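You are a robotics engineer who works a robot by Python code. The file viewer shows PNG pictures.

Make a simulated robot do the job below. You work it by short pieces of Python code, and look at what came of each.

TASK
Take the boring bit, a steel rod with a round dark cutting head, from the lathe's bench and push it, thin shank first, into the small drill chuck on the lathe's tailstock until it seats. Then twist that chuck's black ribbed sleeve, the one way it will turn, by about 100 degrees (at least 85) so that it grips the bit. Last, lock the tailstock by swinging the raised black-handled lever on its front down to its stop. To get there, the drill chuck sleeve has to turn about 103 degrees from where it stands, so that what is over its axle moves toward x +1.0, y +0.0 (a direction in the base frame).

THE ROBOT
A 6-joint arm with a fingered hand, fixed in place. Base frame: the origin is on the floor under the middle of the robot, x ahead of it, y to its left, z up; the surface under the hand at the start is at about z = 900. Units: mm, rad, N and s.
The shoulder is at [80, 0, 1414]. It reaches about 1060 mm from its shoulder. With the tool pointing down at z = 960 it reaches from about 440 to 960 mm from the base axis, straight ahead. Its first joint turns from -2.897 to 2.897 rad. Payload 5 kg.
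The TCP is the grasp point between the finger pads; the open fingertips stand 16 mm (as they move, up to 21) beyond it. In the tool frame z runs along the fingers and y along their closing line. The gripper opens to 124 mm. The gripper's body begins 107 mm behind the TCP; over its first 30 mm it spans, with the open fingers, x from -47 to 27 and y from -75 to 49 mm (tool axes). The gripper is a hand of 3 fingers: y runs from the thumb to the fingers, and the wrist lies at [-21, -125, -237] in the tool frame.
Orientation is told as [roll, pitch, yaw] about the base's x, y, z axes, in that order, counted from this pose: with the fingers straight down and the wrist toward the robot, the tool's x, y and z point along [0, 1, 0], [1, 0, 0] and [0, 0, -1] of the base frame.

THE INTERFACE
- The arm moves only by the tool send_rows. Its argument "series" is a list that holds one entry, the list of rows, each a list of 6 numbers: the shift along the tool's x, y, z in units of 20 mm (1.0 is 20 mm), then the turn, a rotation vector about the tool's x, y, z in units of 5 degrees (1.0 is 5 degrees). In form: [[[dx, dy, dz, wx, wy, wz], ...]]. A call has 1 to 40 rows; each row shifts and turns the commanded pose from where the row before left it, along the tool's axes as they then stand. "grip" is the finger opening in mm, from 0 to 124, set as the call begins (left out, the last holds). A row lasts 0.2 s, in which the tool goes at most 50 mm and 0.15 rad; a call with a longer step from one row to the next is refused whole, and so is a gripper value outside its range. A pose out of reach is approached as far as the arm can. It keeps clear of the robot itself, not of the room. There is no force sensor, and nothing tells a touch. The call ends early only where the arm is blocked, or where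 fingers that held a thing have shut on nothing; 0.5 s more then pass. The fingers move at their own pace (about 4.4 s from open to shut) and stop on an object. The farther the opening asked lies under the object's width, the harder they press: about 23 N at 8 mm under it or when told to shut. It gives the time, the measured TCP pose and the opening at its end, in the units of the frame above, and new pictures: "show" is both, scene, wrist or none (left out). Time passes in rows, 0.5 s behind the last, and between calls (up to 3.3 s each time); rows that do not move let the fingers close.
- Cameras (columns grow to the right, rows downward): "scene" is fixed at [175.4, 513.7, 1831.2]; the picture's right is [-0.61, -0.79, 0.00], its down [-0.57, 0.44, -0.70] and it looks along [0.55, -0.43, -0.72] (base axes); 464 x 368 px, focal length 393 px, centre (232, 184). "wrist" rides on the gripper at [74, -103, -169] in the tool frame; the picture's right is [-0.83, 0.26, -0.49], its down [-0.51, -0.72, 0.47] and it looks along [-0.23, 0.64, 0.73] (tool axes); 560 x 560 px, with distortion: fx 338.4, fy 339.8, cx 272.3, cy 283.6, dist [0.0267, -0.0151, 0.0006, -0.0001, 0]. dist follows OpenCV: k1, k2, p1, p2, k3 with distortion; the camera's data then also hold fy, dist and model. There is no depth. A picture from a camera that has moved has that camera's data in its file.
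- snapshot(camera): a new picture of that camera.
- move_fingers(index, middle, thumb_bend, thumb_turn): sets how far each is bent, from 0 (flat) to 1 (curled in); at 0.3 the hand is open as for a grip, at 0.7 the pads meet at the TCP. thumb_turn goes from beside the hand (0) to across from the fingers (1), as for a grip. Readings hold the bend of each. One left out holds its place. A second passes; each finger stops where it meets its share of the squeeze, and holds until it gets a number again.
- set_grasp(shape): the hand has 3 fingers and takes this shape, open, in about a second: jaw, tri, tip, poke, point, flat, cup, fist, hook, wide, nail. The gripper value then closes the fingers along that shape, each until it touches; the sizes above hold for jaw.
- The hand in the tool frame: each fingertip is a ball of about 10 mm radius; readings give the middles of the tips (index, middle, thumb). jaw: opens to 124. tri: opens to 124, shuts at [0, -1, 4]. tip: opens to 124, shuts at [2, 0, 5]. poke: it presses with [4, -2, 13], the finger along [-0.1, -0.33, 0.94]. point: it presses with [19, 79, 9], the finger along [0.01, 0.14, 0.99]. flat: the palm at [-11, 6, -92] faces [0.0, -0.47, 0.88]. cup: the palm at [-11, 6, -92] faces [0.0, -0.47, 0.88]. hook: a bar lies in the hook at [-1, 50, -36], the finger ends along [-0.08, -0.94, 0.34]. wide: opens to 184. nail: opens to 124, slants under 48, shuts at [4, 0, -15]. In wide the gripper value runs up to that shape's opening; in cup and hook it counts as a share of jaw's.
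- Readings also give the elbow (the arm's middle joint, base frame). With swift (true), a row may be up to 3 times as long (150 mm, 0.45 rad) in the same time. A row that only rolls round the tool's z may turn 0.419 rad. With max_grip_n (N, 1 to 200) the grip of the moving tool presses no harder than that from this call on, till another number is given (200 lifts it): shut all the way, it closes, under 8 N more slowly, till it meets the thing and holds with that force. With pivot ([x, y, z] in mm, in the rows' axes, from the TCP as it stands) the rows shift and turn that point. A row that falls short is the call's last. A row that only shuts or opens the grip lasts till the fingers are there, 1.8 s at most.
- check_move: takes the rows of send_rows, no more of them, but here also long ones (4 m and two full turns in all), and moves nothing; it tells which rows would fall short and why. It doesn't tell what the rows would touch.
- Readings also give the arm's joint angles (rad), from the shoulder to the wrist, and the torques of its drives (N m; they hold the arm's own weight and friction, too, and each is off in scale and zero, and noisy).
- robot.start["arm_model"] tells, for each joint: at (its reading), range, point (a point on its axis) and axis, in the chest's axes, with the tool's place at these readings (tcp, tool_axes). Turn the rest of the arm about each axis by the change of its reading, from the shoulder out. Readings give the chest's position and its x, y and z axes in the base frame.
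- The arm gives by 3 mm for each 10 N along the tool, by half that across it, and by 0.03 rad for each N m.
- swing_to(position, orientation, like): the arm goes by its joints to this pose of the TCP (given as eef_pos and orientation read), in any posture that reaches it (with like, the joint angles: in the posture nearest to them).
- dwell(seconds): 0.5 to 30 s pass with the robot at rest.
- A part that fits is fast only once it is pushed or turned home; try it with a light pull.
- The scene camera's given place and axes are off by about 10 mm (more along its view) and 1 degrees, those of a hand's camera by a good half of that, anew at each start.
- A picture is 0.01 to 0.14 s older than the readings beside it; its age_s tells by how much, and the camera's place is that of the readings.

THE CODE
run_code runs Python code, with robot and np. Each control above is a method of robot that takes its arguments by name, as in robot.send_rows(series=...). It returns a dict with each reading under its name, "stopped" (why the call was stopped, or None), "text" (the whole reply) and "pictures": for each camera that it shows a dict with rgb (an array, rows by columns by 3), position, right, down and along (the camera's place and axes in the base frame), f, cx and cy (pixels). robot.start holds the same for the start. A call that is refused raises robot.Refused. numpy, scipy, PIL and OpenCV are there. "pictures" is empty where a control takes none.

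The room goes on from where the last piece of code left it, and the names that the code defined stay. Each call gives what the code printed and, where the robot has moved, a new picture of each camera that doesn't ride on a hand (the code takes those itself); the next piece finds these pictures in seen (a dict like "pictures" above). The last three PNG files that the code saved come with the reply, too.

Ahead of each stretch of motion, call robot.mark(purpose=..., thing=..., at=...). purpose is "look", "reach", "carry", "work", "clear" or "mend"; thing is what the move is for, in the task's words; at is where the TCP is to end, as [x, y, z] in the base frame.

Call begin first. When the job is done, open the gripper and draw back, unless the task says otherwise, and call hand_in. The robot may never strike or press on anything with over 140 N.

Request:
begin()

```text
The code runs in /workdir/runs/start0.
clock: 0.0
eef_pos: [764.1, -165.8, 1286.7]
orientation: [-0.001, -0.001, 0.001]
gripper_width: 123.8
shape: jaw
bend: [0.3, 0.3, 0.3, 0.97]
fingertips: [[8.6, 71.0, 4.0], [-16.3, 71.6, 5.1], [0.4, -72.5, 2.0]]
joint angles: [0.323, 1.007, 0.0, 1.614, 0.211, -1.993, -0.175]
joint torques: [0.83, 39.01, -2.59, 6.06, 0.67, 1.37, -0.13]
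elbow: [431.3, -115.5, 1230.6]
chest position: [0.4, 0.1, 1413.4]
chest axes: [[1.0, 0.0, 0.0], [0.0, 1.0, 0.0], [0.0, 0.0, 1.0]]
at 0 s; pictures: scene
```

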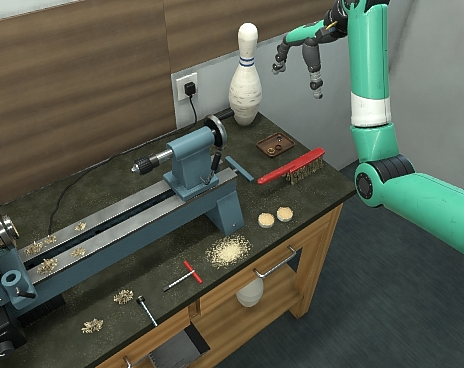

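```python
import numpy as np, cv2
from PIL import Image
print({k:v for k,v in robot.start.items() if k not in('pictures','text')})
s=robot.snapshot(camera='scene'); w=robot.snapshot(camera='wrist')
print(s['text']); print(w['text'])
S=s['pictures']['scene']; W=w['pictures']['wrist']
print({k:v for k,v in S.items() if k!='rgb'}); print({k:v for k,v in W.items() if k!='rgb'})
Image.fromarray(S['rgb']).resize((464*3,368*3),Image.LANCZOS).save('s.png')
Image.fromarray(W['rgb']).resize((1120,1120),Image.LANCZOS).save('w.png')
```

```text
{'stopped': None, 'clock': 0.0, 'eef_pos': [764.1, -165.8, 1286.7], 'orientation': [-0.001, -0.001, 0.001], 'gripper_width': 123.8, 'shape': 'jaw', 'bend': [0.3, 0.3, 0.3, 0.97], 'fingertips': [[8.6, 71.0, 4.0], [-16.3, 71.6, 5.1], [0.4, -72.5, 2.0]], 'joint angles': [0.323, 1.007, 0.0, 1.614, 0.211, -1.993, -0.175], 'joint torques': [0.83, 39.01, -2.59, 6.06, 0.67, 1.37, -0.13], 'elbow': [431.3, -115.5, 1230.6], 'chest position': [0.4, 0.1, 1413.4], 'chest axes': [[1.0, 0.0, 0.0], [0.0, 1.0, 0.0], [0.0, 0.0, 1.0]], 'arm_model': {'at': [0.32358, 1.00671, 0.0, 1.6153, 0.21136, -1.99317, -0.17401], 'range': [[-2.86234, 2.86234], [-1.15192, 2.16421], [0.0, 0.0], [0.03491, 2.56563], [-2.86234, 2.86234], [-2.00713, 0.95993], [-3.00197, 3.00197]], 'point': [[79.9, 0.0, 106.9], [79.9, 0.0, 0.2], [179.7, -33.4, -66.4], [432.5, -118.2, -188.2], [520.6, -147.8, -105.6], [638.4, -187.3, 111.6], [680.5, -187.3, 55.7]], 'axis': [[0.0, 0.0, -1.0], [-0.318, -0.9481, 0.0], [0.0, 0.0, 0.0], [-0.318, -0.9481, 0.0], [0.4707, -0.1579, 0.868], [-0.1383, -0.9849, -0.1041], [0.6019, -0.0001, -0.7986]], 'slides': [False, False, False, False, False, False, False], 'tcp': [763.2, -165.9, -125.9], 'tool_axes': [[0.0, 1.0, -0.0001], [1.0, 0.0, 0.0001], [0.0001, -0.0001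, -1.0]]}}
taken
taken
{'position': array([ 175.4,  513.7, 1831.2]), 'right': array([-0.6126, -0.7904,  0.    ]), 'down': array([-0.5655,  0.4384, -0.6986]), 'along': array([ 0.5521, -0.428 , -0.7155]), 'f': 393.2, 'cx': 232.0, 'cy': 184.0, 'age_s': 0.037}
{'position': array([ 659.1,  -92.7, 1454.4]), 'right': array([ 0.2615, -0.8307,  0.4915]), 'down': array([-0.7211, -0.5066, -0.4727]), 'along': array([ 0.6417, -0.2308, -0.7314]), 'f': 338.4, 'cx': 272.3, 'cy': 283.6, 'fy': 339.8, 'dist': array([ 0.0267, -0.0151,  0.0006, -0.0001,  0.    ]), 'model': 'radial', 'age_s': 0.021}
at 0 s; pictures: s.png, w.png
```

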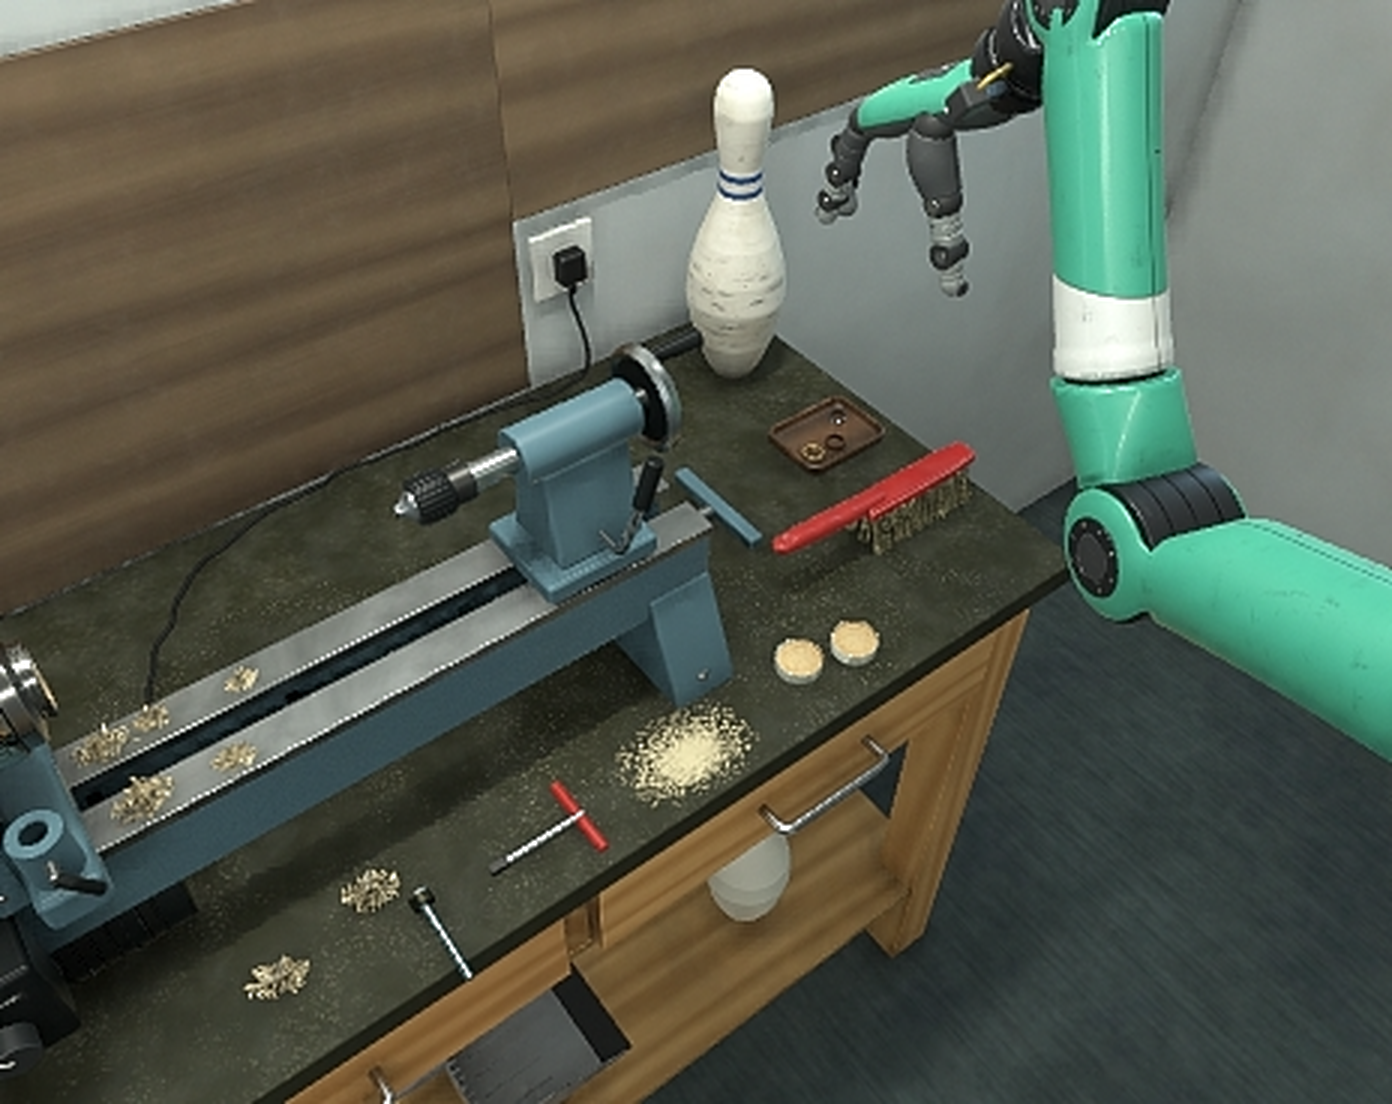

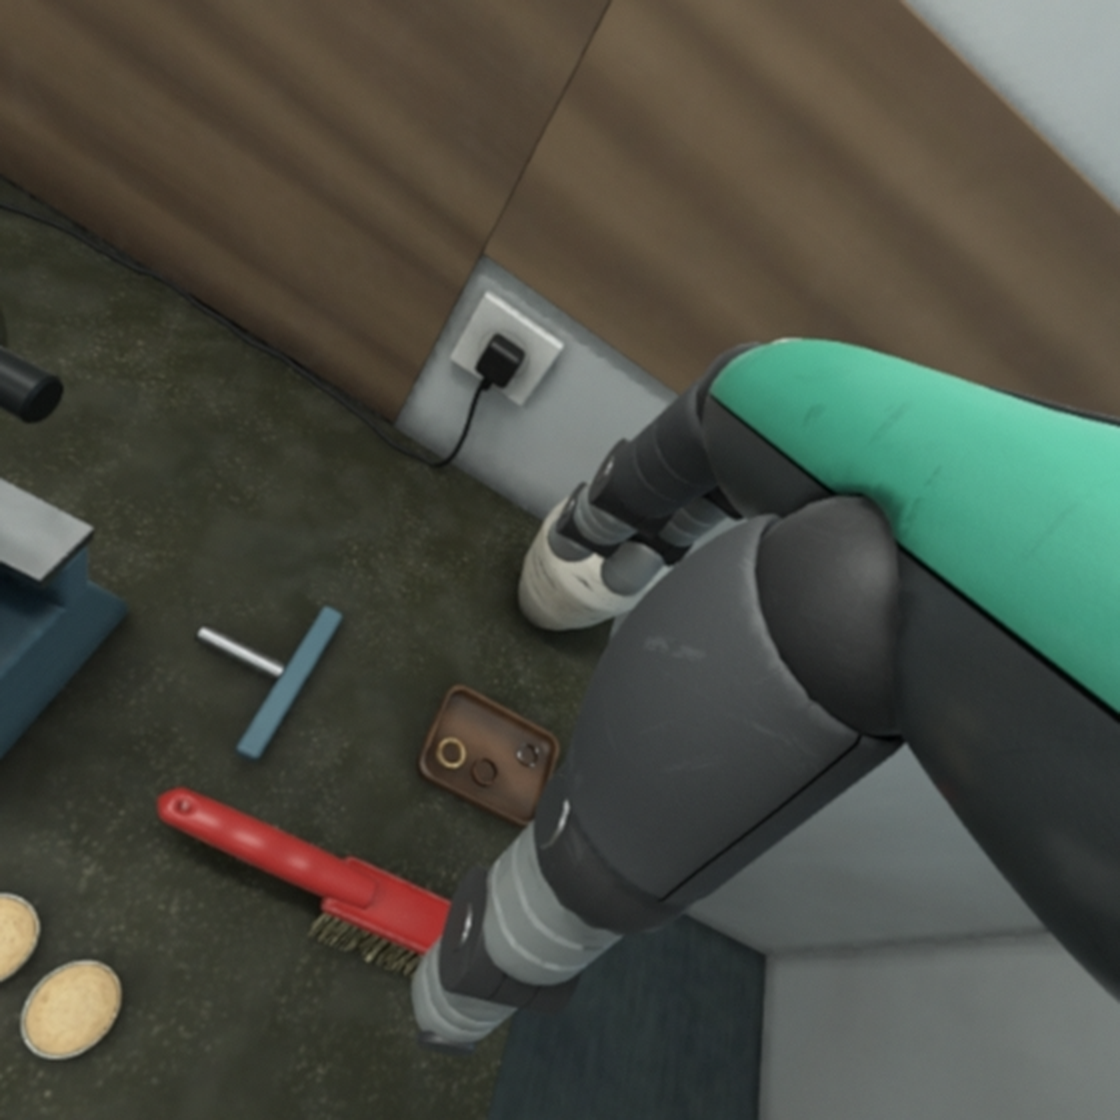

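```python
from scipy.spatial.transform import Rotation as Rot
np.set_printoptions(precision=3,suppress=True,linewidth=150)
def ray(P,u,v):
    if 'dist' in P:
        K=np.array([[P['f'],0,P['cx']],[0,P['fy'],P['cy']],[0,0,1]])
        x,y=cv2.undistortPoints(np.array([[[u,v]]],float),K,np.array(P['dist']))[0,0]
    else: x,y=(u-P['cx'])/P['f'],(v-P['cy'])/P['f']
    d=x*P['right']+y*P['down']+P['along']; return np.array(P['position'],float),d/np.linalg.norm(d)
def onplane(P,u,v,val,ax=2):
    o,d=ray(P,u,v); return o+d*(val-o[ax])/d[ax]
def proj(P,X):
    X=np.atleast_2d(X)-P['position']; c=np.c_[X@P['right'],X@P['down'],X@P['along']]
    if 'dist' in P:
        K=np.array([[P['f'],0,P['cx']],[0,P['fy'],P['cy']],[0,0,1]])
        return cv2.projectPoints(c,np.zeros(3),np.zeros(3),K,np.array(P['dist']))[0][:,0]
    return np.c_[P['cx']+P['f']*c[:,0]/c[:,2],P['cy']+P['f']*c[:,1]/c[:,2]]
def tri(obs):
    A=np.zeros((3,3));b=np.zeros(3);rs=[ray(*o) for o in obs]
    for o,d in rs:
        M=np.eye(3)-np.outer(d,d);A+=M;b+=M@o
    X=np.linalg.solve(A,b)
    return X,[round(float(np.linalg.norm(np.cross(X-o,d))),1) for o,d in rs]
def crop(P,x0,y0,x1,y1,k,name,grid=10,pts=None):
    im=cv2.resize(P['rgb'][y0:y1,x0:x1],None,fx=k,fy=k,interpolation=cv2.INTER_CUBIC).copy()
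    if grid:
        for x in range(-(-x0//grid)*grid,x1,grid):
            X=int((x-x0+.5)*k); cv2.line(im,(X,0),(X,8),(255,255,0),1); cv2.putText(im,str(x),(X-12,20),0,.4,(255,255,0),1)
        for y in range(-(-y0//grid)*grid,y1,grid):
            Y=int((y-y0+.5)*k); cv2.line(im,(0,Y),(8,Y),(255,255,0),1); cv2.putText(im,str(y),(10,Y+4),0,.4,(255,255,0),1)
    if pts is not None:
        for u,v in pts: cv2.circle(im,(int((u-x0+.5)*k),int((v-y0+.5)*k)),2,(255,0,0),-1)
    Image.fromarray(im).save(name)
S0=S;W0=W
crop(S,120,105,250,215,9,'a.png'); crop(S,120,250,220,340,10,'b.png')
print(onplane(S,140,299,910),onplane(S,156.3,324.7,904))
for p in [(95,367),(188,303),(354,192),(258,111),(0,205)]: print(p,onplane(S,*p,900))
# common points
print(tri([(S,813/3-.33,452/3-.33),(W,451/2-.25,752/2-.25)]))
print(tri([(S,855/3-.33,637/3-.33),(W,71/2-.25,1009/2-.25)]))
print(tri([(S,589/3-.33,217/3-.33),(W,565/2-.25,343/2-.25)]))
print(tri([(S,712/3-.33,523/3-.33),(W,42/2-.25,579/2-.25)]))
print(tri([(S,757/3-.33,541/3-.33),(W,249/2-.25,751/2-.25)]))
```

```text
[706.236 398.683 910.   ] [624.541 399.461 904.   ]
(95, 367) [624.924 559.722 900.   ]
(188, 303) [626.977 305.874 900.   ]
(354, 192) [ 622.705 -334.052  900.   ]
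(258, 111) [1155.529 -379.12   900.   ]
(0, 205) [1268.073  590.112  900.   ]
(array([ 895.519, -226.12 ,  943.591]), [11.5, 11.5])
(array([667.135, -78.432, 940.436]), [11.0, 11.0])
(array([1232.106, -149.685, 1106.757]), [12.4, 12.4])
(array([ 795.792,   28.499, 1076.412]), [13.5, 13.5])
(array([831.855, -89.44 , 933.285]), [11.2, 11.2])
at 0 s; pictures: a.png, b.png
```

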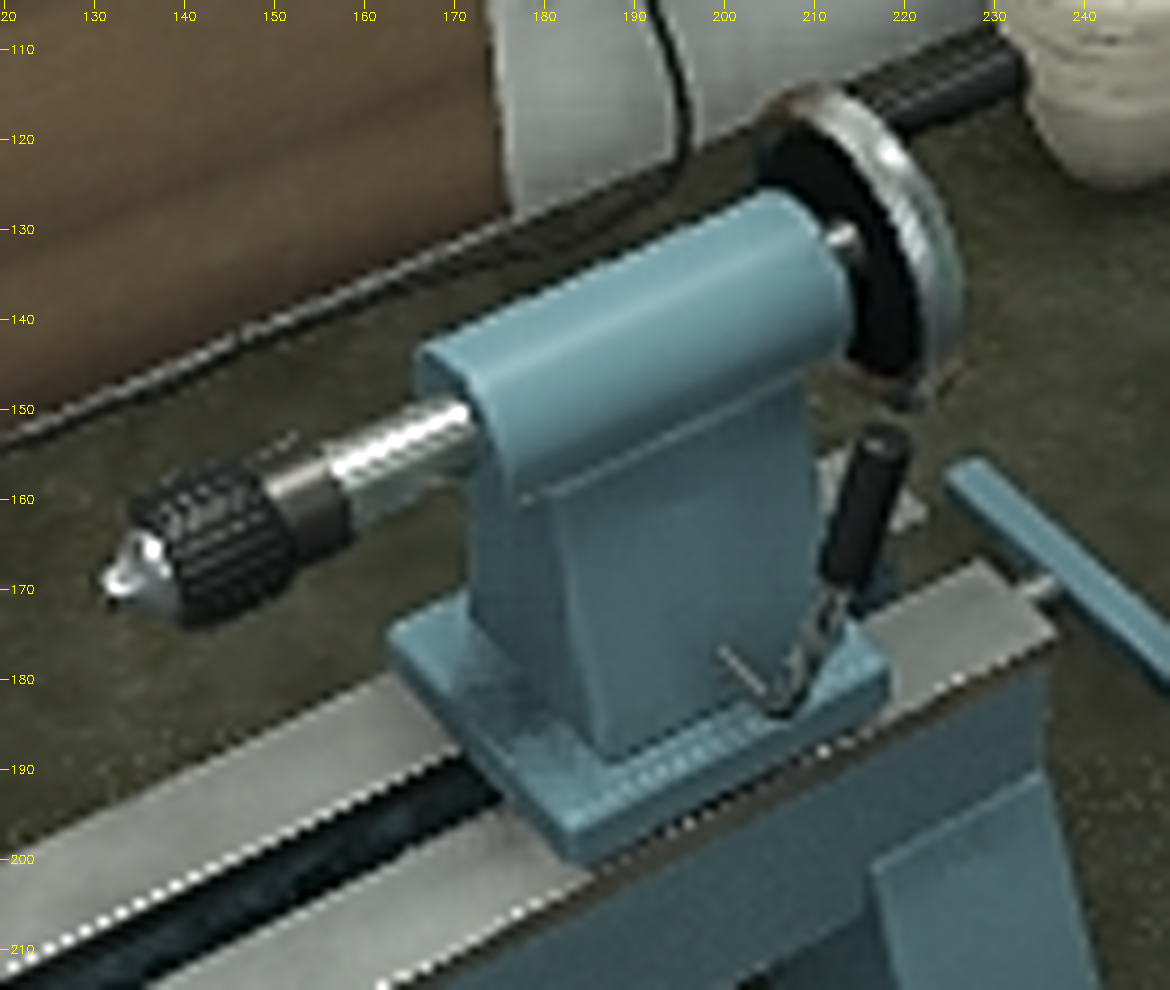

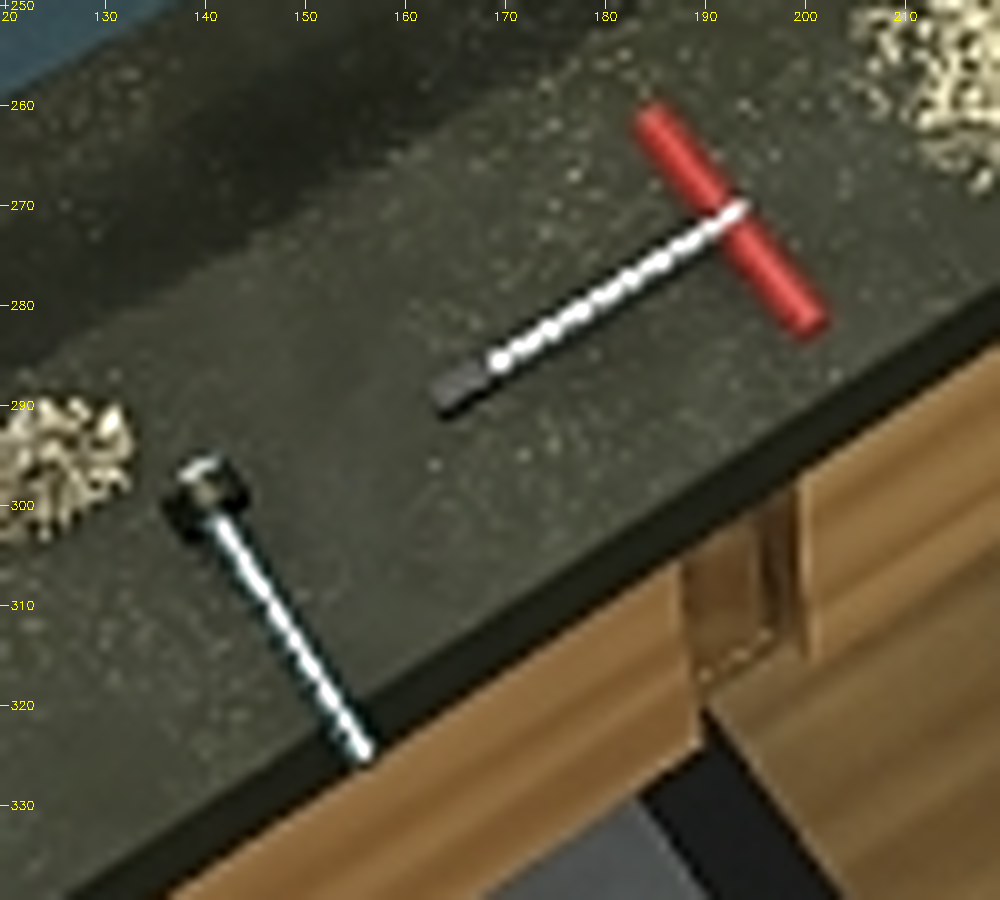

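```python
from scipy.optimize import least_squares
AM=robot.start['arm_model']; CH=np.array(robot.start['chest position'])
q0=np.array(AM['at']); PT=np.array(AM['point']); AX=np.array(AM['axis']); RG=np.array(AM['range'])
R0=np.array([[0,1,0],[1,0,0],[0,0,-1.]]).T
def fk(q,pts=False):
    R=np.eye(3);t=np.zeros(3);P=[]
    for i in range(7):
        P.append(R@PT[i]+t+CH)
        if i==2: continue
        Ri=Rot.from_rotvec(AX[i]/np.linalg.norm(AX[i])*(q[i]-q0[i])).as_matrix()
        t=t+R@(PT[i]-Ri@PT[i]);R=R@Ri
    p=R@np.array(AM['tcp'])+t+CH; Rt=R@np.array(AM['tool_axes']).T
    return (p,Rt,np.array(P)) if pts else (p,Rt)
def o2R(o): return Rot.from_euler('xyz',o).as_matrix()@R0
def R2o(R): return Rot.from_matrix(R@R0.T).as_euler('xyz')
IDX=[0,1,3,4,5,6]
def ik(p,R,qi):
    def f(x):
        q=np.zeros(7);q[IDX]=x;pp,RR=fk(q)
        return np.r_[pp-p,300*Rot.from_matrix(RR@R.T).as_rotvec()]
    x0=np.clip(np.array(qi)[IDX],RG[IDX,0]+1e-4,RG[IDX,1]-1e-4)
    r=least_squares(f,x0,bounds=(RG[IDX,0],RG[IDX,1]),max_nfev=60)
    q=np.zeros(7);q[IDX]=r.x;return q,np.linalg.norm(r.fun)
def ikall(p,R):
    out=[]
    for q5 in(-2,0,2):
      for q6 in(-1,.6):
        for q7 in(-2,0,2):
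            q,e=ik(p,R,[-np.arctan2(p[1],p[0]-80),1,0,1.2,q5,q6,q7])
            if e<.5 and not any(np.abs(q-o).max()<.02 for o in out): out.append(q)
    return out
def Rx(a):return Rot.from_euler('x',a,degrees=True).as_matrix()
def Ry(a):return Rot.from_euler('y',a,degrees=True).as_matrix()
def Rz(a):return Rot.from_euler('z',a,degrees=True).as_matrix()
print(fk(q0,True))
p=np.array(robot.start['eef_pos']);R=o2R(robot.start['orientation'])
tips=np.array(robot.start['fingertips'])@R.T+p
print(proj(S,tips),proj(W,tips),proj(S,robot.start['elbow']))
crop(S,260,0,420,220,6,'a.png',pts=np.r_[proj(S,tips),proj(S,fk(q0,True)[2])])
crop(W,180,200,400,560,3,'b.png',grid=20,pts=proj(W,tips))
for z in (1020,1040,1060): print(onplane(S,237,175,z),onplane(S,222,162,z),onplane(S,163,210.5,z))
for x in (830,850,870,890): print(onplane(S,132,169.5,x,0),onplane(S,213,131.5,x,0))
```

```text
(array([ 763.6, -165.8, 1287.5]), array([[ 0.,  1.,  0.],
       [ 1.,  0., -0.],
       [-0.,  0., -1.]]), array([[  80.3,    0.1, 1520.3],
       [  80.3,    0.1, 1413.6],
       [ 180.1,  -33.3, 1347. ],
       [ 432.9, -118.1, 1225.2],
       [ 521. , -147.7, 1307.8],
       [ 638.8, -187.2, 1525. ],
       [ 680.9, -187.2, 1469.1]]))
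[[279.503  77.006]
 [286.163  74.281]
 [321.721  99.473]] [[292.588 265.982]
 [318.486 282.997]
 [241.741 481.977]] [[391.354 183.544]]
[ 821.63    -5.931 1020.   ] [ 894.146   -4.896 1020.   ] [ 836.511  237.388 1020.   ]
[ 805.698    6.88  1040.   ] [ 876.425    7.89  1040.   ] [ 820.211  244.201 1040.   ]
[ 789.765   19.692 1060.   ] [ 858.705   20.676 1060.   ] [ 803.912  251.013 1060.   ]
[ 830.     295.292 1211.645] [ 830.      67.137 1211.445]
[ 850.     288.619 1192.716] [ 850.      53.493 1192.51 ]
[ 870.     281.945 1173.786] [ 870.      39.849 1173.575]
[ 890.     275.272 1154.857] [ 890.      26.205 1154.639]
at 0 s; pictures: a.png, b.png
```

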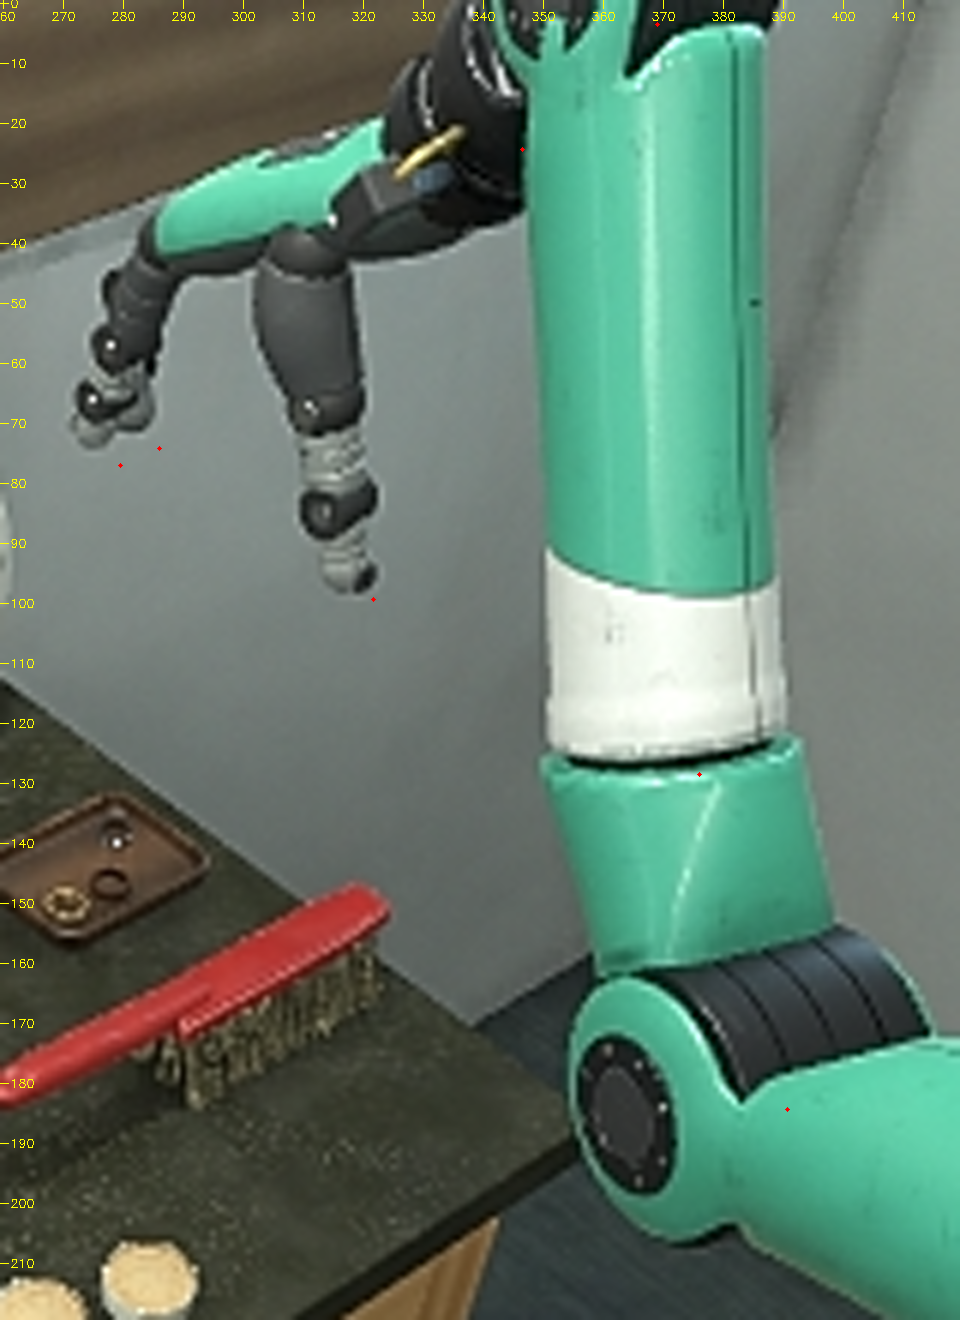

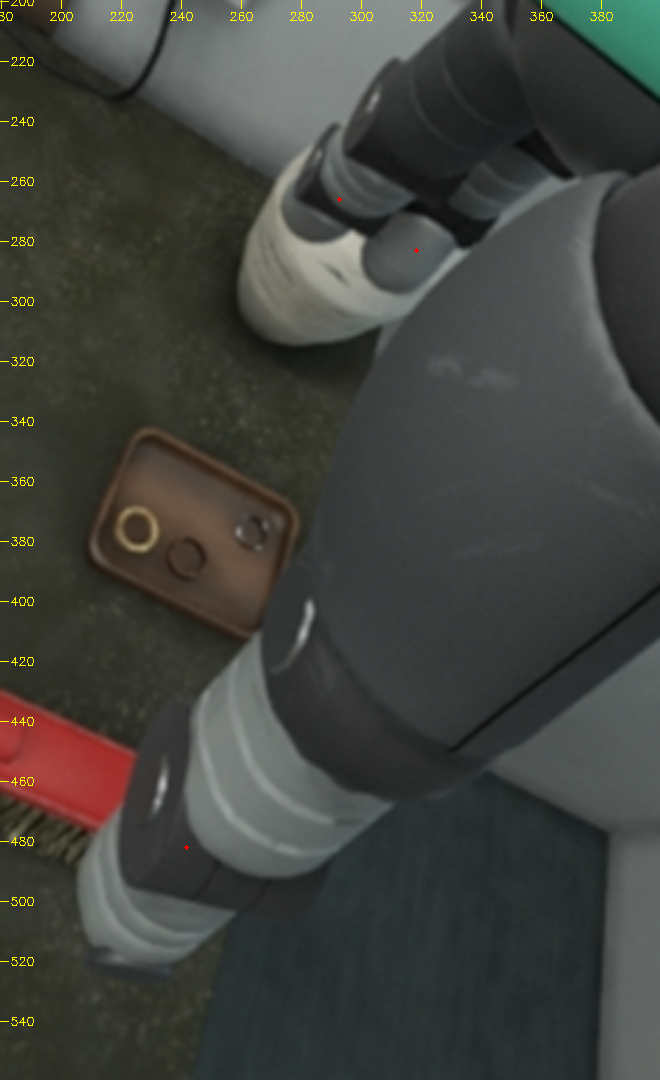

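```python
def corr(P,rv,dt,frame=None):
    Q=dict(P); C=np.c_[P['right'],P['down'],P['along']]
    C2=C@Rot.from_rotvec(rv).as_matrix()
    Q['right'],Q['down'],Q['along']=C2.T; Q['position']=np.array(P['position'])+C@np.array(dt); return Q
pairs=[((813,452),(451,752)),((855,637),(71,1009)),((589,217),(565,343)),((712,523),(42,579)),((757,541),(249,751)),((683,472),(331,614)),((836,443),(484,772))]
def f(x):
    Sc=corr(S0,x[:3]*.017,x[3:6]*10);Wc=corr(W0,x[6:9]*.01,x[9:]*5)
    r=list(x)
    r+=list((proj(Sc,tips)-np.array([[275,70.5],[281.3,67.8],[317,93.8]])).ravel()/1.)
    r+=list((proj(Wc,tips[:2])-np.array([[287,266],[314,283.5]])).ravel()/3.)
    for a,b in pairs:
        a=np.array(a)/3-.33;b=np.array(b)/2-.25
        X,_=tri([(Sc,*a),(Wc,*b)]);r+=list(proj(Sc,X)[0]-a)+list(proj(Wc,X)[0]-b)
    return np.array(r)
x=least_squares(f,np.zeros(12),diff_step=None).x;print(x,f(x))
Sc=corr(S0,x[:3]*.017,x[3:6]*10);Wc=corr(W0,x[6:9]*.01,x[9:]*5)
for a,b in pairs: print(tri([(Sc,*(np.array(a)/3-.33)),(Wc,*(np.array(b)/2-.25))]))
print('bit',onplane(Sc,140,299,910),onplane(Sc,156.3,325.2,910))
for p_ in [(126,339),(220,277),(354,189),(258,111)]: print(p_,onplane(Sc,*p_,900))
for z in (1020,1040,1060): print(onplane(Sc,237,175,z),onplane(Sc,222,162,z),onplane(Sc,163,214.5,z))
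for xx in (830,850,870,890): print(onplane(Sc,132,169.5,xx,0),onplane(Sc,213,131.5,xx,0))
```

```text
[-1.51   1.655  1.534 -2.744 -1.902 -0.966  3.615  0.522 -2.604 -0.337  3.061  0.015] [-1.51   1.655  1.534 -2.744 -1.902 -0.966  3.615  0.522 -2.604 -0.337  3.061  0.015  0.673  2.839  0.794  2.601  1.549  1.751  2.275 -2.528  1.728
 -2.311 -0.43  -0.271 -0.096  1.123  3.034  0.609  0.195 -9.153  0.117  0.422  0.623 -0.631 -3.678 -3.209 -5.312 13.302  1.126  0.583  0.413 -2.851
  0.719  0.611  0.548 -1.81  -0.828 -0.457 -0.098  2.061]
(array([ 909.869, -247.406,  902.537]), [1.9, 1.9])
(array([669.171, -91.696, 900.731]), [9.4, 9.4])
(array([1180.687, -136.601, 1131.868]), [1.4, 1.4])
(array([ 791.663,   25.904, 1065.271]), [13.8, 13.8])
(array([837.765, -99.915, 902.198]), [4.1, 4.1])
(array([962.783, -95.381, 918.995]), [3.2, 3.2])
(array([ 910.693, -285.431,  895.45 ]), [3.5, 3.5])
bit [708.033 408.509 910.   ] [622.685 413.735 910.   ]
(126, 339) [645.137 487.075 900.   ]
(220, 277) [630.119 207.97  900.   ]
(354, 189) [ 600.086 -329.062  900.   ]
(258, 111) [1110.2   -372.242  900.   ]
[ 805.541   -0.344 1020.   ] [ 876.688   -1.077 1020.   ] [ 820.419  248.538 1020.   ]
[ 790.917   12.442 1040.   ] [ 860.353   11.727 1040.   ] [ 805.438  255.337 1040.   ]
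[ 776.293   25.229 1060.   ] [ 844.017   24.531 1060.   ] [ 790.456  262.136 1060.   ]
[ 830.     297.066 1214.902] [ 830.      62.632 1202.549]
[ 850.     289.661 1194.771] [ 850.      47.812 1182.028]
[ 870.     282.257 1174.64 ] [ 870.      32.993 1161.507]
[ 890.     274.852 1154.509] [ 890.      18.174 1140.985]
at 0 s; pictures: none, as the robot has not moved
```

```python
pairs[3]=((668,487),(42,579))
x=least_squares(f,np.zeros(12),diff_step=None).x;print(x,f(x))
Sc=corr(S0,x[:3]*.017,x[3:6]*10);Wc=corr(W0,x[6:9]*.01,x[9:]*5)
for a,b in pairs: print(tri([(Sc,*(np.array(a)/3-.33)),(Wc,*(np.array(b)/2-.25))]))
print('bit',onplane(Sc,140,299,910),onplane(Sc,156.3,325.2,910))
for p_ in [(126,339),(220,277),(354,189),(258,111)]: print(p_,onplane(Sc,*p_,900))
for z in (1020,1040,1060): print(onplane(Sc,237,175,z),onplane(Sc,222,162,z),onplane(Sc,163,214.5,z))
for xx in (830,850,870,890): print(onplane(Sc,132,169.5,xx,0),onplane(Sc,213,131.5,xx,0))
```

```text
[-0.548  0.564 -0.452  0.498  0.694  0.087 -0.296  0.097  0.639  0.609 -0.242  0.42 ] [-0.548  0.564 -0.452  0.498  0.694  0.087 -0.296  0.097  0.639  0.609 -0.242  0.42  -0.178  0.299  0.233  0.36  -0.311 -0.234  0.408  0.121  0.179
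 -0.063  0.052  0.002  0.004 -0.051  0.218  0.034 -0.063 -0.527 -0.028 -0.251 -0.267  0.349  0.114  0.064  0.055 -0.298 -0.252 -0.135 -0.008  0.706
  0.072  0.029  0.024 -0.116 -0.004 -0.02   0.02   0.076]
(array([ 901.393, -243.207,  911.136]), [0.1, 0.1])
(array([661.9  , -85.817, 916.75 ]), [0.6, 0.6])
(array([1216.251, -152.833, 1102.795]), [0.8, 0.8])
(array([ 813.978,   33.416, 1075.665]), [0.3, 0.3])
(array([831.364, -98.045, 909.336]), [1.0, 1.0])
(array([961.452, -97.427, 915.765]), [0.2, 0.2])
(array([ 900.269, -278.905,  907.285]), [0.1, 0.1])
bit [678.734 394.783 910.   ] [594.809 396.852 910.   ]
(126, 339) [613.699 469.195 900.   ]
(220, 277) [611.484 194.581 900.   ]
(354, 189) [ 606.024 -342.009  900.   ]
(258, 111) [1117.252 -369.636  900.   ]
[ 792.401   -2.918 1020.   ] [ 862.849   -1.309 1020.   ] [ 794.572  244.032 1020.   ]
[ 776.925    9.874 1040.   ] [ 845.624   11.443 1040.   ] [ 779.041  250.694 1040.   ]
[ 761.448   22.667 1060.   ] [ 828.398   24.196 1060.   ] [ 763.511  257.357 1060.   ]
[ 830.     285.275 1181.77 ] [ 830.      51.257 1182.222]
[ 850.     278.403 1162.289] [ 850.      37.306 1162.754]
[ 870.     271.531 1142.807] [ 870.      23.354 1143.286]
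[ 890.     264.658 1123.326] [ 890.       9.402 1123.818]
at 0 s; pictures: none, as the robot has not moved
```

```python
def RA(a): return Ry(a-90)@R0      # tool x=+y ; a = downward angle of the fingers
def RB(a): return Ry(a-90)@Rz(180)@R0
print('grasp A');
for t in (0,8,15): print(t,ikall(np.array([645,396,915.]),Rx(t)@Rz(-90)@R0))
print('grasp B',ikall(np.array([645,396,915.]),Rz(90)@R0))
for nm,F in(('A',RA),('B',RB)):
  for y in (350,255):
    for a in range(-45,121,15):
        print(nm,y,a,ikall(np.array([800,y,1211.]),F(a)))
```

```text
grasp A
0 []
8 [array([-0.73 ,  0.952,  0.   ,  0.625, -0.392, -1.906,  2.233])]
15 [array([-0.697,  0.852,  0.   ,  0.843, -0.312, -1.933,  2.192])]
grasp B [array([-0.433,  0.637,  0.   ,  1.173,  0.579, -1.515, -1.082])]
A 350 -45 []
A 350 -30 []
A 350 -15 [array([-0.561,  0.55 ,  0.   ,  0.988, -2.755, -1.052,  2.483])]
A 350 0 [array([-0.598,  0.445,  0.   ,  1.314, -2.376, -0.706,  2.121]), array([-0.598,  0.445,  0.   ,  1.314,  0.766,  0.705, -1.021])]
A 350 15 [array([-0.622,  0.425,  0.   ,  1.527, -1.695, -0.576,  1.456]), array([-0.622,  0.425,  0.   ,  1.527,  1.447,  0.576, -1.685])]
A 350 30 [array([-0.629,  0.473,  0.   ,  1.65 , -1.073, -0.727,  0.853]), array([-0.629,  0.473,  0.   ,  1.65 ,  2.069,  0.727, -2.289])]
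A 350 45 [array([-0.617,  0.575,  0.   ,  1.686, -0.744, -1.007,  0.556])]
A 350 60 [array([-0.588,  0.713,  0.   ,  1.632, -0.56 , -1.292,  0.425])]
A 350 75 [array([-0.548,  0.868,  0.   ,  1.49 , -0.424, -1.532,  0.377])]
A 350 90 [array([-0.505,  1.034,  0.   ,  1.258, -0.298, -1.703,  0.375])]
A 350 105 [array([-0.461,  1.229,  0.   ,  0.898, -0.171, -1.777,  0.397])]
A 350 120 []
A 255 -45 []
A 255 -30 []
A 255 -15 [array([-0.42 ,  0.413,  0.   ,  1.21 , -2.821, -0.924,  2.606]), array([-0.42 ,  0.413,  0.   ,  1.211,  0.32 ,  0.924, -0.536])]
A 255 0 [array([-0.451,  0.323,  0.   ,  1.5  , -2.43 , -0.562,  2.227]), array([-0.451,  0.323,  0.   ,  1.5  ,  0.712,  0.562, -0.914])]
A 255 15 [array([-0.472,  0.31 ,  0.   ,  1.702, -1.537, -0.435,  1.345]), array([-0.471,  0.31 ,  0.   ,  1.702,  1.605,  0.435, -1.797])]
A 255 30 [array([-0.477,  0.366,  0.   ,  1.824, -0.835, -0.662,  0.654]), array([-0.477,  0.366,  0.   ,  1.824,  2.306,  0.662, -2.488])]
A 255 45 [array([-0.467,  0.48 ,  0.   ,  1.859, -0.558, -1.001,  0.395])]
A 255 60 [array([-0.442,  0.627,  0.   ,  1.805, -0.419, -1.323,  0.292])]
A 255 75 [array([-0.41 ,  0.787,  0.   ,  1.667, -0.319, -1.588,  0.256])]
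A 255 90 [array([-0.374,  0.95 ,  0.   ,  1.447, -0.227, -1.781,  0.256])]
A 255 105 [array([-0.34 ,  1.123,  0.   ,  1.136, -0.132, -1.893,  0.275])]
A 255 120 [array([-0.309,  1.362,  0.   ,  0.626, -0.039, -1.871,  0.296])]
B 350 -45 [array([-0.675,  0.488,  0.   ,  1.368, -1.435, -0.675, -1.854]), array([-0.675,  0.488,  0.   ,  1.368,  1.706,  0.675,  1.287])]
B 350 -30 [array([-0.688,  0.512,  0.   ,  1.523, -0.949, -0.888, -2.32 ]), array([-0.688,  0.512,  0.   ,  1.523,  2.193,  0.888,  0.822])]
B 350 -15 [array([-0.681,  0.594,  0.   ,  1.586, -0.682, -1.185, -2.55 ])]
B 350 0 [array([-0.656,  0.718,  0.   ,  1.559, -0.511, -1.48 , -2.657])]
B 350 15 [array([-0.618,  0.866,  0.   ,  1.441, -0.369, -1.729, -2.692])]
B 350 30 [array([-0.572,  1.031,  0.   ,  1.229, -0.226, -1.909, -2.683])]
B 350 45 [array([-0.526,  1.228,  0.   ,  0.885, -0.076, -1.991, -2.651])]
B 350 60 []
B 350 75 []
B 350 90 []
B 350 105 []
B 350 120 []
B 255 -45 [array([-0.538,  0.355,  0.   ,  1.578, -1.246, -0.565, -2.033]), array([-0.538,  0.355,  0.   ,  1.577,  1.896,  0.564,  1.109])]
B 255 -30 [array([-0.549,  0.388,  0.   ,  1.725, -0.763, -0.847, -2.502]), array([-0.549,  0.388,  0.   ,  1.725,  2.378,  0.847,  0.64 ])]
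B 255 -15 [array([-0.543,  0.481,  0.   ,  1.787, -0.541, -1.194, -2.702])]
B 255 0 [array([-0.52 ,  0.616,  0.   ,  1.76 , -0.409, -1.525, -2.79 ])]
B 255 15 [array([-0.486,  0.771,  0.   ,  1.646, -0.3  , -1.803, -2.818])]
B 255 30 []
B 255 45 []
B 255 60 []
B 255 75 []
B 255 90 []
B 255 105 []
B 255 120 []
at 0 s; pictures: none, as the robot has not moved
```

```python
from scipy.interpolate import CubicSpline, PchipInterpolator
from scipy.spatial.transform import RotationSpline, Slerp
print(onplane(Sc,200,177,768,0));
for xx in (720,730,740): print(onplane(Sc,206.3,183,xx,0),onplane(Sc,218,153.5,xx,0))
cmd=[np.array(robot.start['eef_pos']),R0.copy()]
LOG=[dict(r=robot.start,S=S0,W=W0)]
last=robot.start
def path(wps,v=30,w=.1,start=None,ease=True):
    st=start or cmd
    P=np.array([st[0]]+[np.array(a,float) for a,_ in wps]);Rs=Rot.from_matrix([st[1]]+[b for _,b in wps])
    d=[max(np.linalg.norm(P[i+1]-P[i])/v,(Rs[i].inv()*Rs[i+1]).magnitude()/w,1e-3) for i in range(len(P)-1)]
    t=np.r_[0,np.cumsum(d)]
    fp=CubicSpline(t,P,bc_type='natural'); fr=RotationSpline(t,Rs) if len(t)>2 else Slerp(t,Rs)
    n=int(np.ceil(t[-1]))
    wts=np.ones(n)
    if ease and n>=2: wts=np.r_[.5,np.ones(n-1),.5]
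    s=np.minimum(np.cumsum(wts)/wts.sum()*t[-1],t[-1])
    return [(fp(a),fr(a).as_matrix()) for a in s]
def torows(ps,start=None):
    p,R=start or cmd;rows=[]
    for a,b in ps:
        rows.append([float(z) for z in np.r_[R.T@(a-p)/20,np.degrees(Rot.from_matrix(R.T@b).as_rotvec())/5]]);p,R=a,b
    return rows
def pose(r): return np.array(r['eef_pos']),o2R(r['orientation'])
def report(r):
    p,R=pose(r)
    print('stopped',r['stopped'],'t',r['clock'],'pos',p,'err',p-cmd[0],'rerr deg',np.degrees(Rot.from_matrix(R@cmd[1].T).as_rotvec()),'w',r['gripper_width'])
    print(' tips',r['fingertips'],'bend',r['bend'],'\n q',r['joint angles'],'tau',r['joint torques'])
def log(r):
    global last,S,W
    last=r
    pic=r.get('pictures') or {}
    S=pic.get('scene') or robot.snapshot(camera='scene')['pictures']['scene']
    W=pic.get('wrist') or robot.snapshot(camera='wrist')['pictures']['wrist']
    LOG.append(dict(r=r,S=S,W=W));print('LOG',len(LOG)-1);report(r)
def go(ps,**kw):
    r=robot.send_rows(series=[torows(ps)],**kw)
    cmd[0],cmd[1]=np.array(ps[-1][0]),ps[-1][1]
    if r['stopped'] : print(r['text'])
    log(r);return r
def simik(ps,q=None,every=1):
    q=np.array(last['joint angles'] if q is None else q)
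    for i,(a,b) in enumerate(ps):
        q,e=ik(a,b,q)
        if i%every==0 or e>.5 or i==len(ps)-1: print(i,a.round(0),np.degrees(R2o(b)).round(0),q.round(2),round(e,1),'wrist',fk(q,True)[2][5].round(0))
    return q
def big(P,name,k=2): Image.fromarray(P['rgb']).resize((P['rgb'].shape[1]*k,P['rgb'].shape[0]*k),Image.LANCZOS).save(name)
P1=path([((650,0,1285),Rz(8)@Ry(-16)@R0),((590,160,1230),Rz(22)@Ry(-20)@R0),((595,300,1115),Rz(50)@Ry(-12)@R0),((640,390,990),Rz(90)@R0)],v=35)
simik(P1)
print(robot.check_move(series=[torows(P1)])['text'])
```

```text
[ 768.     138.67  1117.462]
[ 720.     151.962 1143.591] [ 720.     115.722 1218.993]
[ 730.     145.421 1131.214] [ 730.     108.523 1207.984]
[ 740.     138.88  1118.836] [ 740.     101.325 1196.974]
0 [ 754. -152. 1288.] [ 0. -1.  1.] [ 0.31  0.98  0.    1.69  0.22 -2.01 -0.16] 0.5 wrist [ 624. -175. 1522.]
1 [ 733. -125. 1289.] [ 0. -4.  2.] [ 0.29  0.91  0.    1.82  0.24 -2.01 -0.14] 8.3 wrist [ 593. -153. 1511.]
2 [ 713.  -97. 1290.] [ 0. -7.  3.] [ 0.26  0.84  0.    1.95  0.26 -2.01 -0.11] 13.0 wrist [ 562. -130. 1500.]
3 [ 693.  -69. 1290.] [  0. -10.   4.] [ 0.23  0.78  0.    2.07  0.26 -2.01 -0.09] 15.2 wrist [ 532. -107. 1489.]
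4 [ 675.  -41. 1289.] [  0. -13.   6.] [ 0.19  0.73  0.    2.17  0.26 -2.01 -0.07] 15.6 wrist [ 504.  -83. 1479.]
5 [ 657.  -12. 1287.] [  0. -15.   7.] [ 0.15  0.68  0.    2.26  0.25 -2.01 -0.05] 14.5 wrist [ 479.  -59. 1470.]
6 [ 641.   17. 1282.] [ -0. -17.   9.] [ 0.09  0.64  0.    2.34  0.23 -2.01 -0.04] 12.3 wrist [ 457.  -36. 1461.]
7 [ 626.   48. 1276.] [  0. -19.  11.] [ 0.03  0.6   0.    2.4   0.21 -2.01 -0.03] 9.0 wrist [ 439.  -12. 1452.]
8 [ 613.   78. 1267.] [  0. -20.  13.] [-0.03  0.57  0.    2.44  0.19 -2.01 -0.03] 4.4 wrist [ 425.   11. 1444.]
9 [ 602.  109. 1256.] [  0. -20.  16.] [-0.1   0.53  0.    2.46  0.17 -2.   -0.03] 0.0 wrist [ 417.   33. 1435.]
10 [ 594.  139. 1241.] [  0. -20.  19.] [-0.16  0.49  0.    2.47  0.16 -1.96 -0.03] 0.0 wrist [ 413.   53. 1421.]
11 [ 589.  169. 1224.] [ -0. -20.  23.] [-0.21  0.45  0.    2.45  0.17 -1.92 -0.05] 0.0 wrist [ 415.   71. 1406.]
12 [ 586.  199. 1205.] [ -0. -19.  28.] [-0.25  0.42  0.    2.41  0.2  -1.87 -0.08] 0.0 wrist [ 424.   89. 1389.]
13 [ 586.  227. 1183.] [ -0. -17.  33.] [-0.29  0.4   0.    2.36  0.24 -1.82 -0.11] 0.0 wrist [ 438.  106. 1372.]
14 [ 588.  254. 1160.] [ -0. -16.  39.] [-0.31  0.39  0.    2.28  0.29 -1.78 -0.16] 0.0 wrist [ 457.  122. 1355.]
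15 [ 591.  278. 1137.] [ -0. -14.  44.] [-0.33  0.39  0.    2.2   0.34 -1.74 -0.23] 0.0 wrist [ 478.  139. 1338.]
16 [ 595.  300. 1115.] [  0. -12.  50.] [-0.35  0.4   0.    2.11  0.39 -1.72 -0.3 ] 0.0 wrist [ 501.  155. 1322.]
17 [ 600.  318. 1095.] [ -0. -10.  55.] [-0.37  0.42  0.    2.02  0.43 -1.7  -0.38] 0.0 wrist [ 523.  170. 1306.]
18 [ 605.  334. 1076.] [-0. -9. 61.] [-0.38  0.45  0.    1.92  0.47 -1.68 -0.46] 0.0 wrist [ 546.  185. 1292.]
19 [ 611.  347. 1059.] [-0. -7. 66.] [-0.39  0.48  0.    1.82  0.5  -1.68 -0.55] 0.0 wrist [ 567.  199. 1279.]
20 [ 617.  359. 1042.] [-1. -6. 72.] [-0.4   0.51  0.    1.73  0.53 -1.67 -0.64] 0.0 wrist [ 589.  213. 1267.]
21 [ 623.  369. 1027.] [-1. -4. 77.] [-0.41  0.55  0.    1.62  0.55 -1.67 -0.74] 0.0 wrist [ 610.  228. 1255.]
22 [ 630.  378. 1012.] [-1. -2. 82.] [-0.41  0.59  0.    1.51  0.57 -1.67 -0.83] 0.0 wrist [ 630.  242. 1244.]
23 [637. 386. 997.] [-0. -1. 87.] [-0.42  0.64  0.    1.4   0.58 -1.67 -0.93] 0.0 wrist [ 651.  257. 1233.]
24 [640. 390. 990.] [ 0.  0. 90.] [-0.43  0.66  0.    1.33  0.58 -1.67 -0.98] 0.0 wrist [ 661.  265. 1228.]
would fall short: row 2, 3, 4, 5, 7 (row 2: joint 5 at its end (1 is at the shoulder); short by 30.0 mm and 0.035 rad; another posture of the arm reaches the last pose)
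fingertips at the last pose, as now bent (base frame): [[630.0, 461.0, 987.0], [655.0, 462.0, 986.0], [639.0, 318.0, 989.0]]
at 0 s; pictures: scene
```

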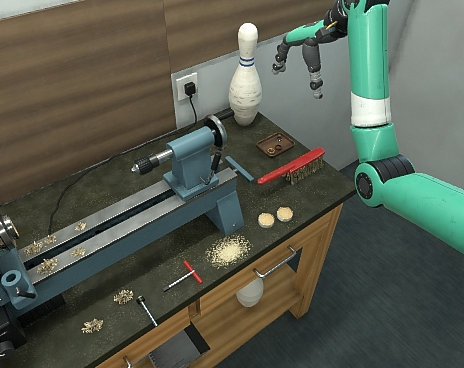

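```python
P1=path([((665,-10,1290),Rz(6)@Ry(-24)@R0),((610,160,1245),Rz(18)@Ry(-27)@R0),((600,310,1140),Rz(42)@Ry(-16)@R0),((640,390,990),Rz(90)@R0)],v=35)
simik(P1)
c=robot.check_move(series=[torows(P1)])['text'];print(c)
if 'would fall short' not in c:
    robot.mark(purpose='reach',thing='boring bit',at=[645,396,916])
    go(P1[:11],grip=60,show='both'); big(W,'w.png'); big(S,'s.png',3)
```

```text
0 [ 754. -152. 1288.] [ 0. -2.  1.] [ 0.31  0.97  0.    1.7   0.22 -2.   -0.16] 0.0 wrist [ 620. -175. 1520.]
1 [ 734. -123. 1290.] [ 0. -7.  2.] [ 0.29  0.89  0.    1.86  0.25 -2.   -0.13] 0.0 wrist [ 581. -150. 1510.]
2 [ 715.  -95. 1291.] [  0. -12.   3.] [ 0.26  0.82  0.    2.01  0.26 -1.99 -0.1 ] 0.0 wrist [ 544. -125. 1497.]
3 [ 696.  -66. 1292.] [  0. -17.   4.] [ 0.23  0.75  0.    2.14  0.26 -1.96 -0.07] 0.0 wrist [ 510. -100. 1483.]
4 [ 679.  -36. 1292.] [  0. -21.   5.] [ 0.19  0.68  0.    2.25  0.25 -1.93 -0.06] 0.0 wrist [ 480.  -75. 1468.]
5 [ 663.   -6. 1290.] [ -0. -24.   6.] [ 0.13  0.62  0.    2.34  0.22 -1.9  -0.04] 0.0 wrist [ 455.  -50. 1454.]
6 [ 649.   25. 1286.] [ -0. -27.   8.] [ 0.07  0.57  0.    2.41  0.19 -1.87 -0.04] 0.0 wrist [ 436.  -25. 1442.]
7 [ 637.   57. 1280.] [ -0. -28.  10.] [ 0.    0.53  0.    2.45  0.16 -1.85 -0.03] 0.0 wrist [ 422.   -1. 1431.]
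8 [ 627.   89. 1272.] [ -0. -29.  12.] [-0.07  0.49  0.    2.48  0.13 -1.82 -0.02] 0.0 wrist [ 413.   23. 1421.]
9 [ 618.  121. 1262.] [  0. -28.  14.] [-0.14  0.46  0.    2.48  0.1  -1.81 -0.02] 0.0 wrist [ 408.   45. 1412.]
10 [ 611.  153. 1248.] [  0. -27.  17.] [-0.2   0.43  0.    2.47  0.09 -1.79 -0.02] 0.0 wrist [ 408.   67. 1402.]
11 [ 606.  185. 1232.] [ -0. -26.  21.] [-0.26  0.41  0.    2.45  0.09 -1.76 -0.03] 0.0 wrist [ 412.   88. 1392.]
12 [ 602.  216. 1214.] [ -0. -24.  25.] [-0.31  0.4   0.    2.4   0.11 -1.74 -0.04] 0.0 wrist [ 421.  108. 1380.]
13 [ 600.  246. 1193.] [ -0. -22.  29.] [-0.35  0.39  0.    2.35  0.14 -1.72 -0.07] 0.0 wrist [ 433.  127. 1368.]
14 [ 599.  273. 1172.] [  0. -19.  34.] [-0.38  0.39  0.    2.28  0.19 -1.7  -0.1 ] 0.0 wrist [ 448.  145. 1355.]
15 [ 599.  298. 1151.] [  0. -17.  39.] [-0.4   0.39  0.    2.21  0.23 -1.68 -0.15] 0.0 wrist [ 466.  162. 1341.]
16 [ 601.  319. 1131.] [ -0. -15.  44.] [-0.41  0.4   0.    2.13  0.28 -1.66 -0.2 ] 0.0 wrist [ 485.  177. 1328.]
17 [ 603.  336. 1112.] [ -0. -13.  50.] [-0.42  0.42  0.    2.05  0.34 -1.64 -0.27] 0.0 wrist [ 505.  189. 1315.]
18 [ 606.  350. 1093.] [ -0. -11.  55.] [-0.42  0.44  0.    1.97  0.39 -1.64 -0.35] 0.0 wrist [ 525.  201. 1302.]
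19 [ 610.  361. 1076.] [-1. -9. 60.] [-0.43  0.46  0.    1.88  0.43 -1.63 -0.44] 0.0 wrist [ 546.  211. 1290.]
20 [ 615.  370. 1059.] [-1. -8. 66.] [-0.43  0.49  0.    1.8   0.47 -1.63 -0.53] 0.0 wrist [ 567.  221. 1278.]
21 [ 620.  376. 1043.] [-1. -6. 71.] [-0.42  0.52  0.    1.7   0.51 -1.64 -0.63] 0.0 wrist [ 588.  230. 1267.]
22 [ 625.  381. 1028.] [-1. -4. 77.] [-0.42  0.56  0.    1.61  0.54 -1.65 -0.73] 0.0 wrist [ 609.  239. 1256.]
23 [ 631.  385. 1013.] [-1. -3. 82.] [-0.42  0.6   0.    1.5   0.56 -1.66 -0.83] 0.0 wrist [ 630.  249. 1245.]
24 [637. 389. 997.] [-0. -1. 87.] [-0.43  0.64  0.    1.39  0.58 -1.67 -0.93] 0.0 wrist [ 651.  259. 1233.]
25 [640. 390. 990.] [ 0.  0. 90.] [-0.43  0.66  0.    1.33  0.58 -1.67 -0.98] 0.0 wrist [ 661.  265. 1228.]
every row is in reach
fingertips at the last pose, as now bent (base frame): [[630.0, 461.0, 987.0], [655.0, 462.0, 986.0], [639.0, 318.0, 989.0]]
LOG 1
stopped None t 2.7 pos [ 609.5  152.2 1249.2] err [-1.784 -0.767  0.903] rerr deg [-0.118 -0.147 -0.037] w 59.7
 tips [[7.9, 40.2, 5.0], [-14.9, 39.8, 4.7], [0.0, -40.4, 2.9]] bend [0.51, 0.51, 0.51, 1.0] 
 q [-0.206, 0.431, 0.0, 2.477, 0.087, -1.787, -0.024] tau [1.87, 25.0, -2.5, 3.64, 0.41, 1.91, -0.24]
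at 3 s; pictures: scene, w.png, s.png
```

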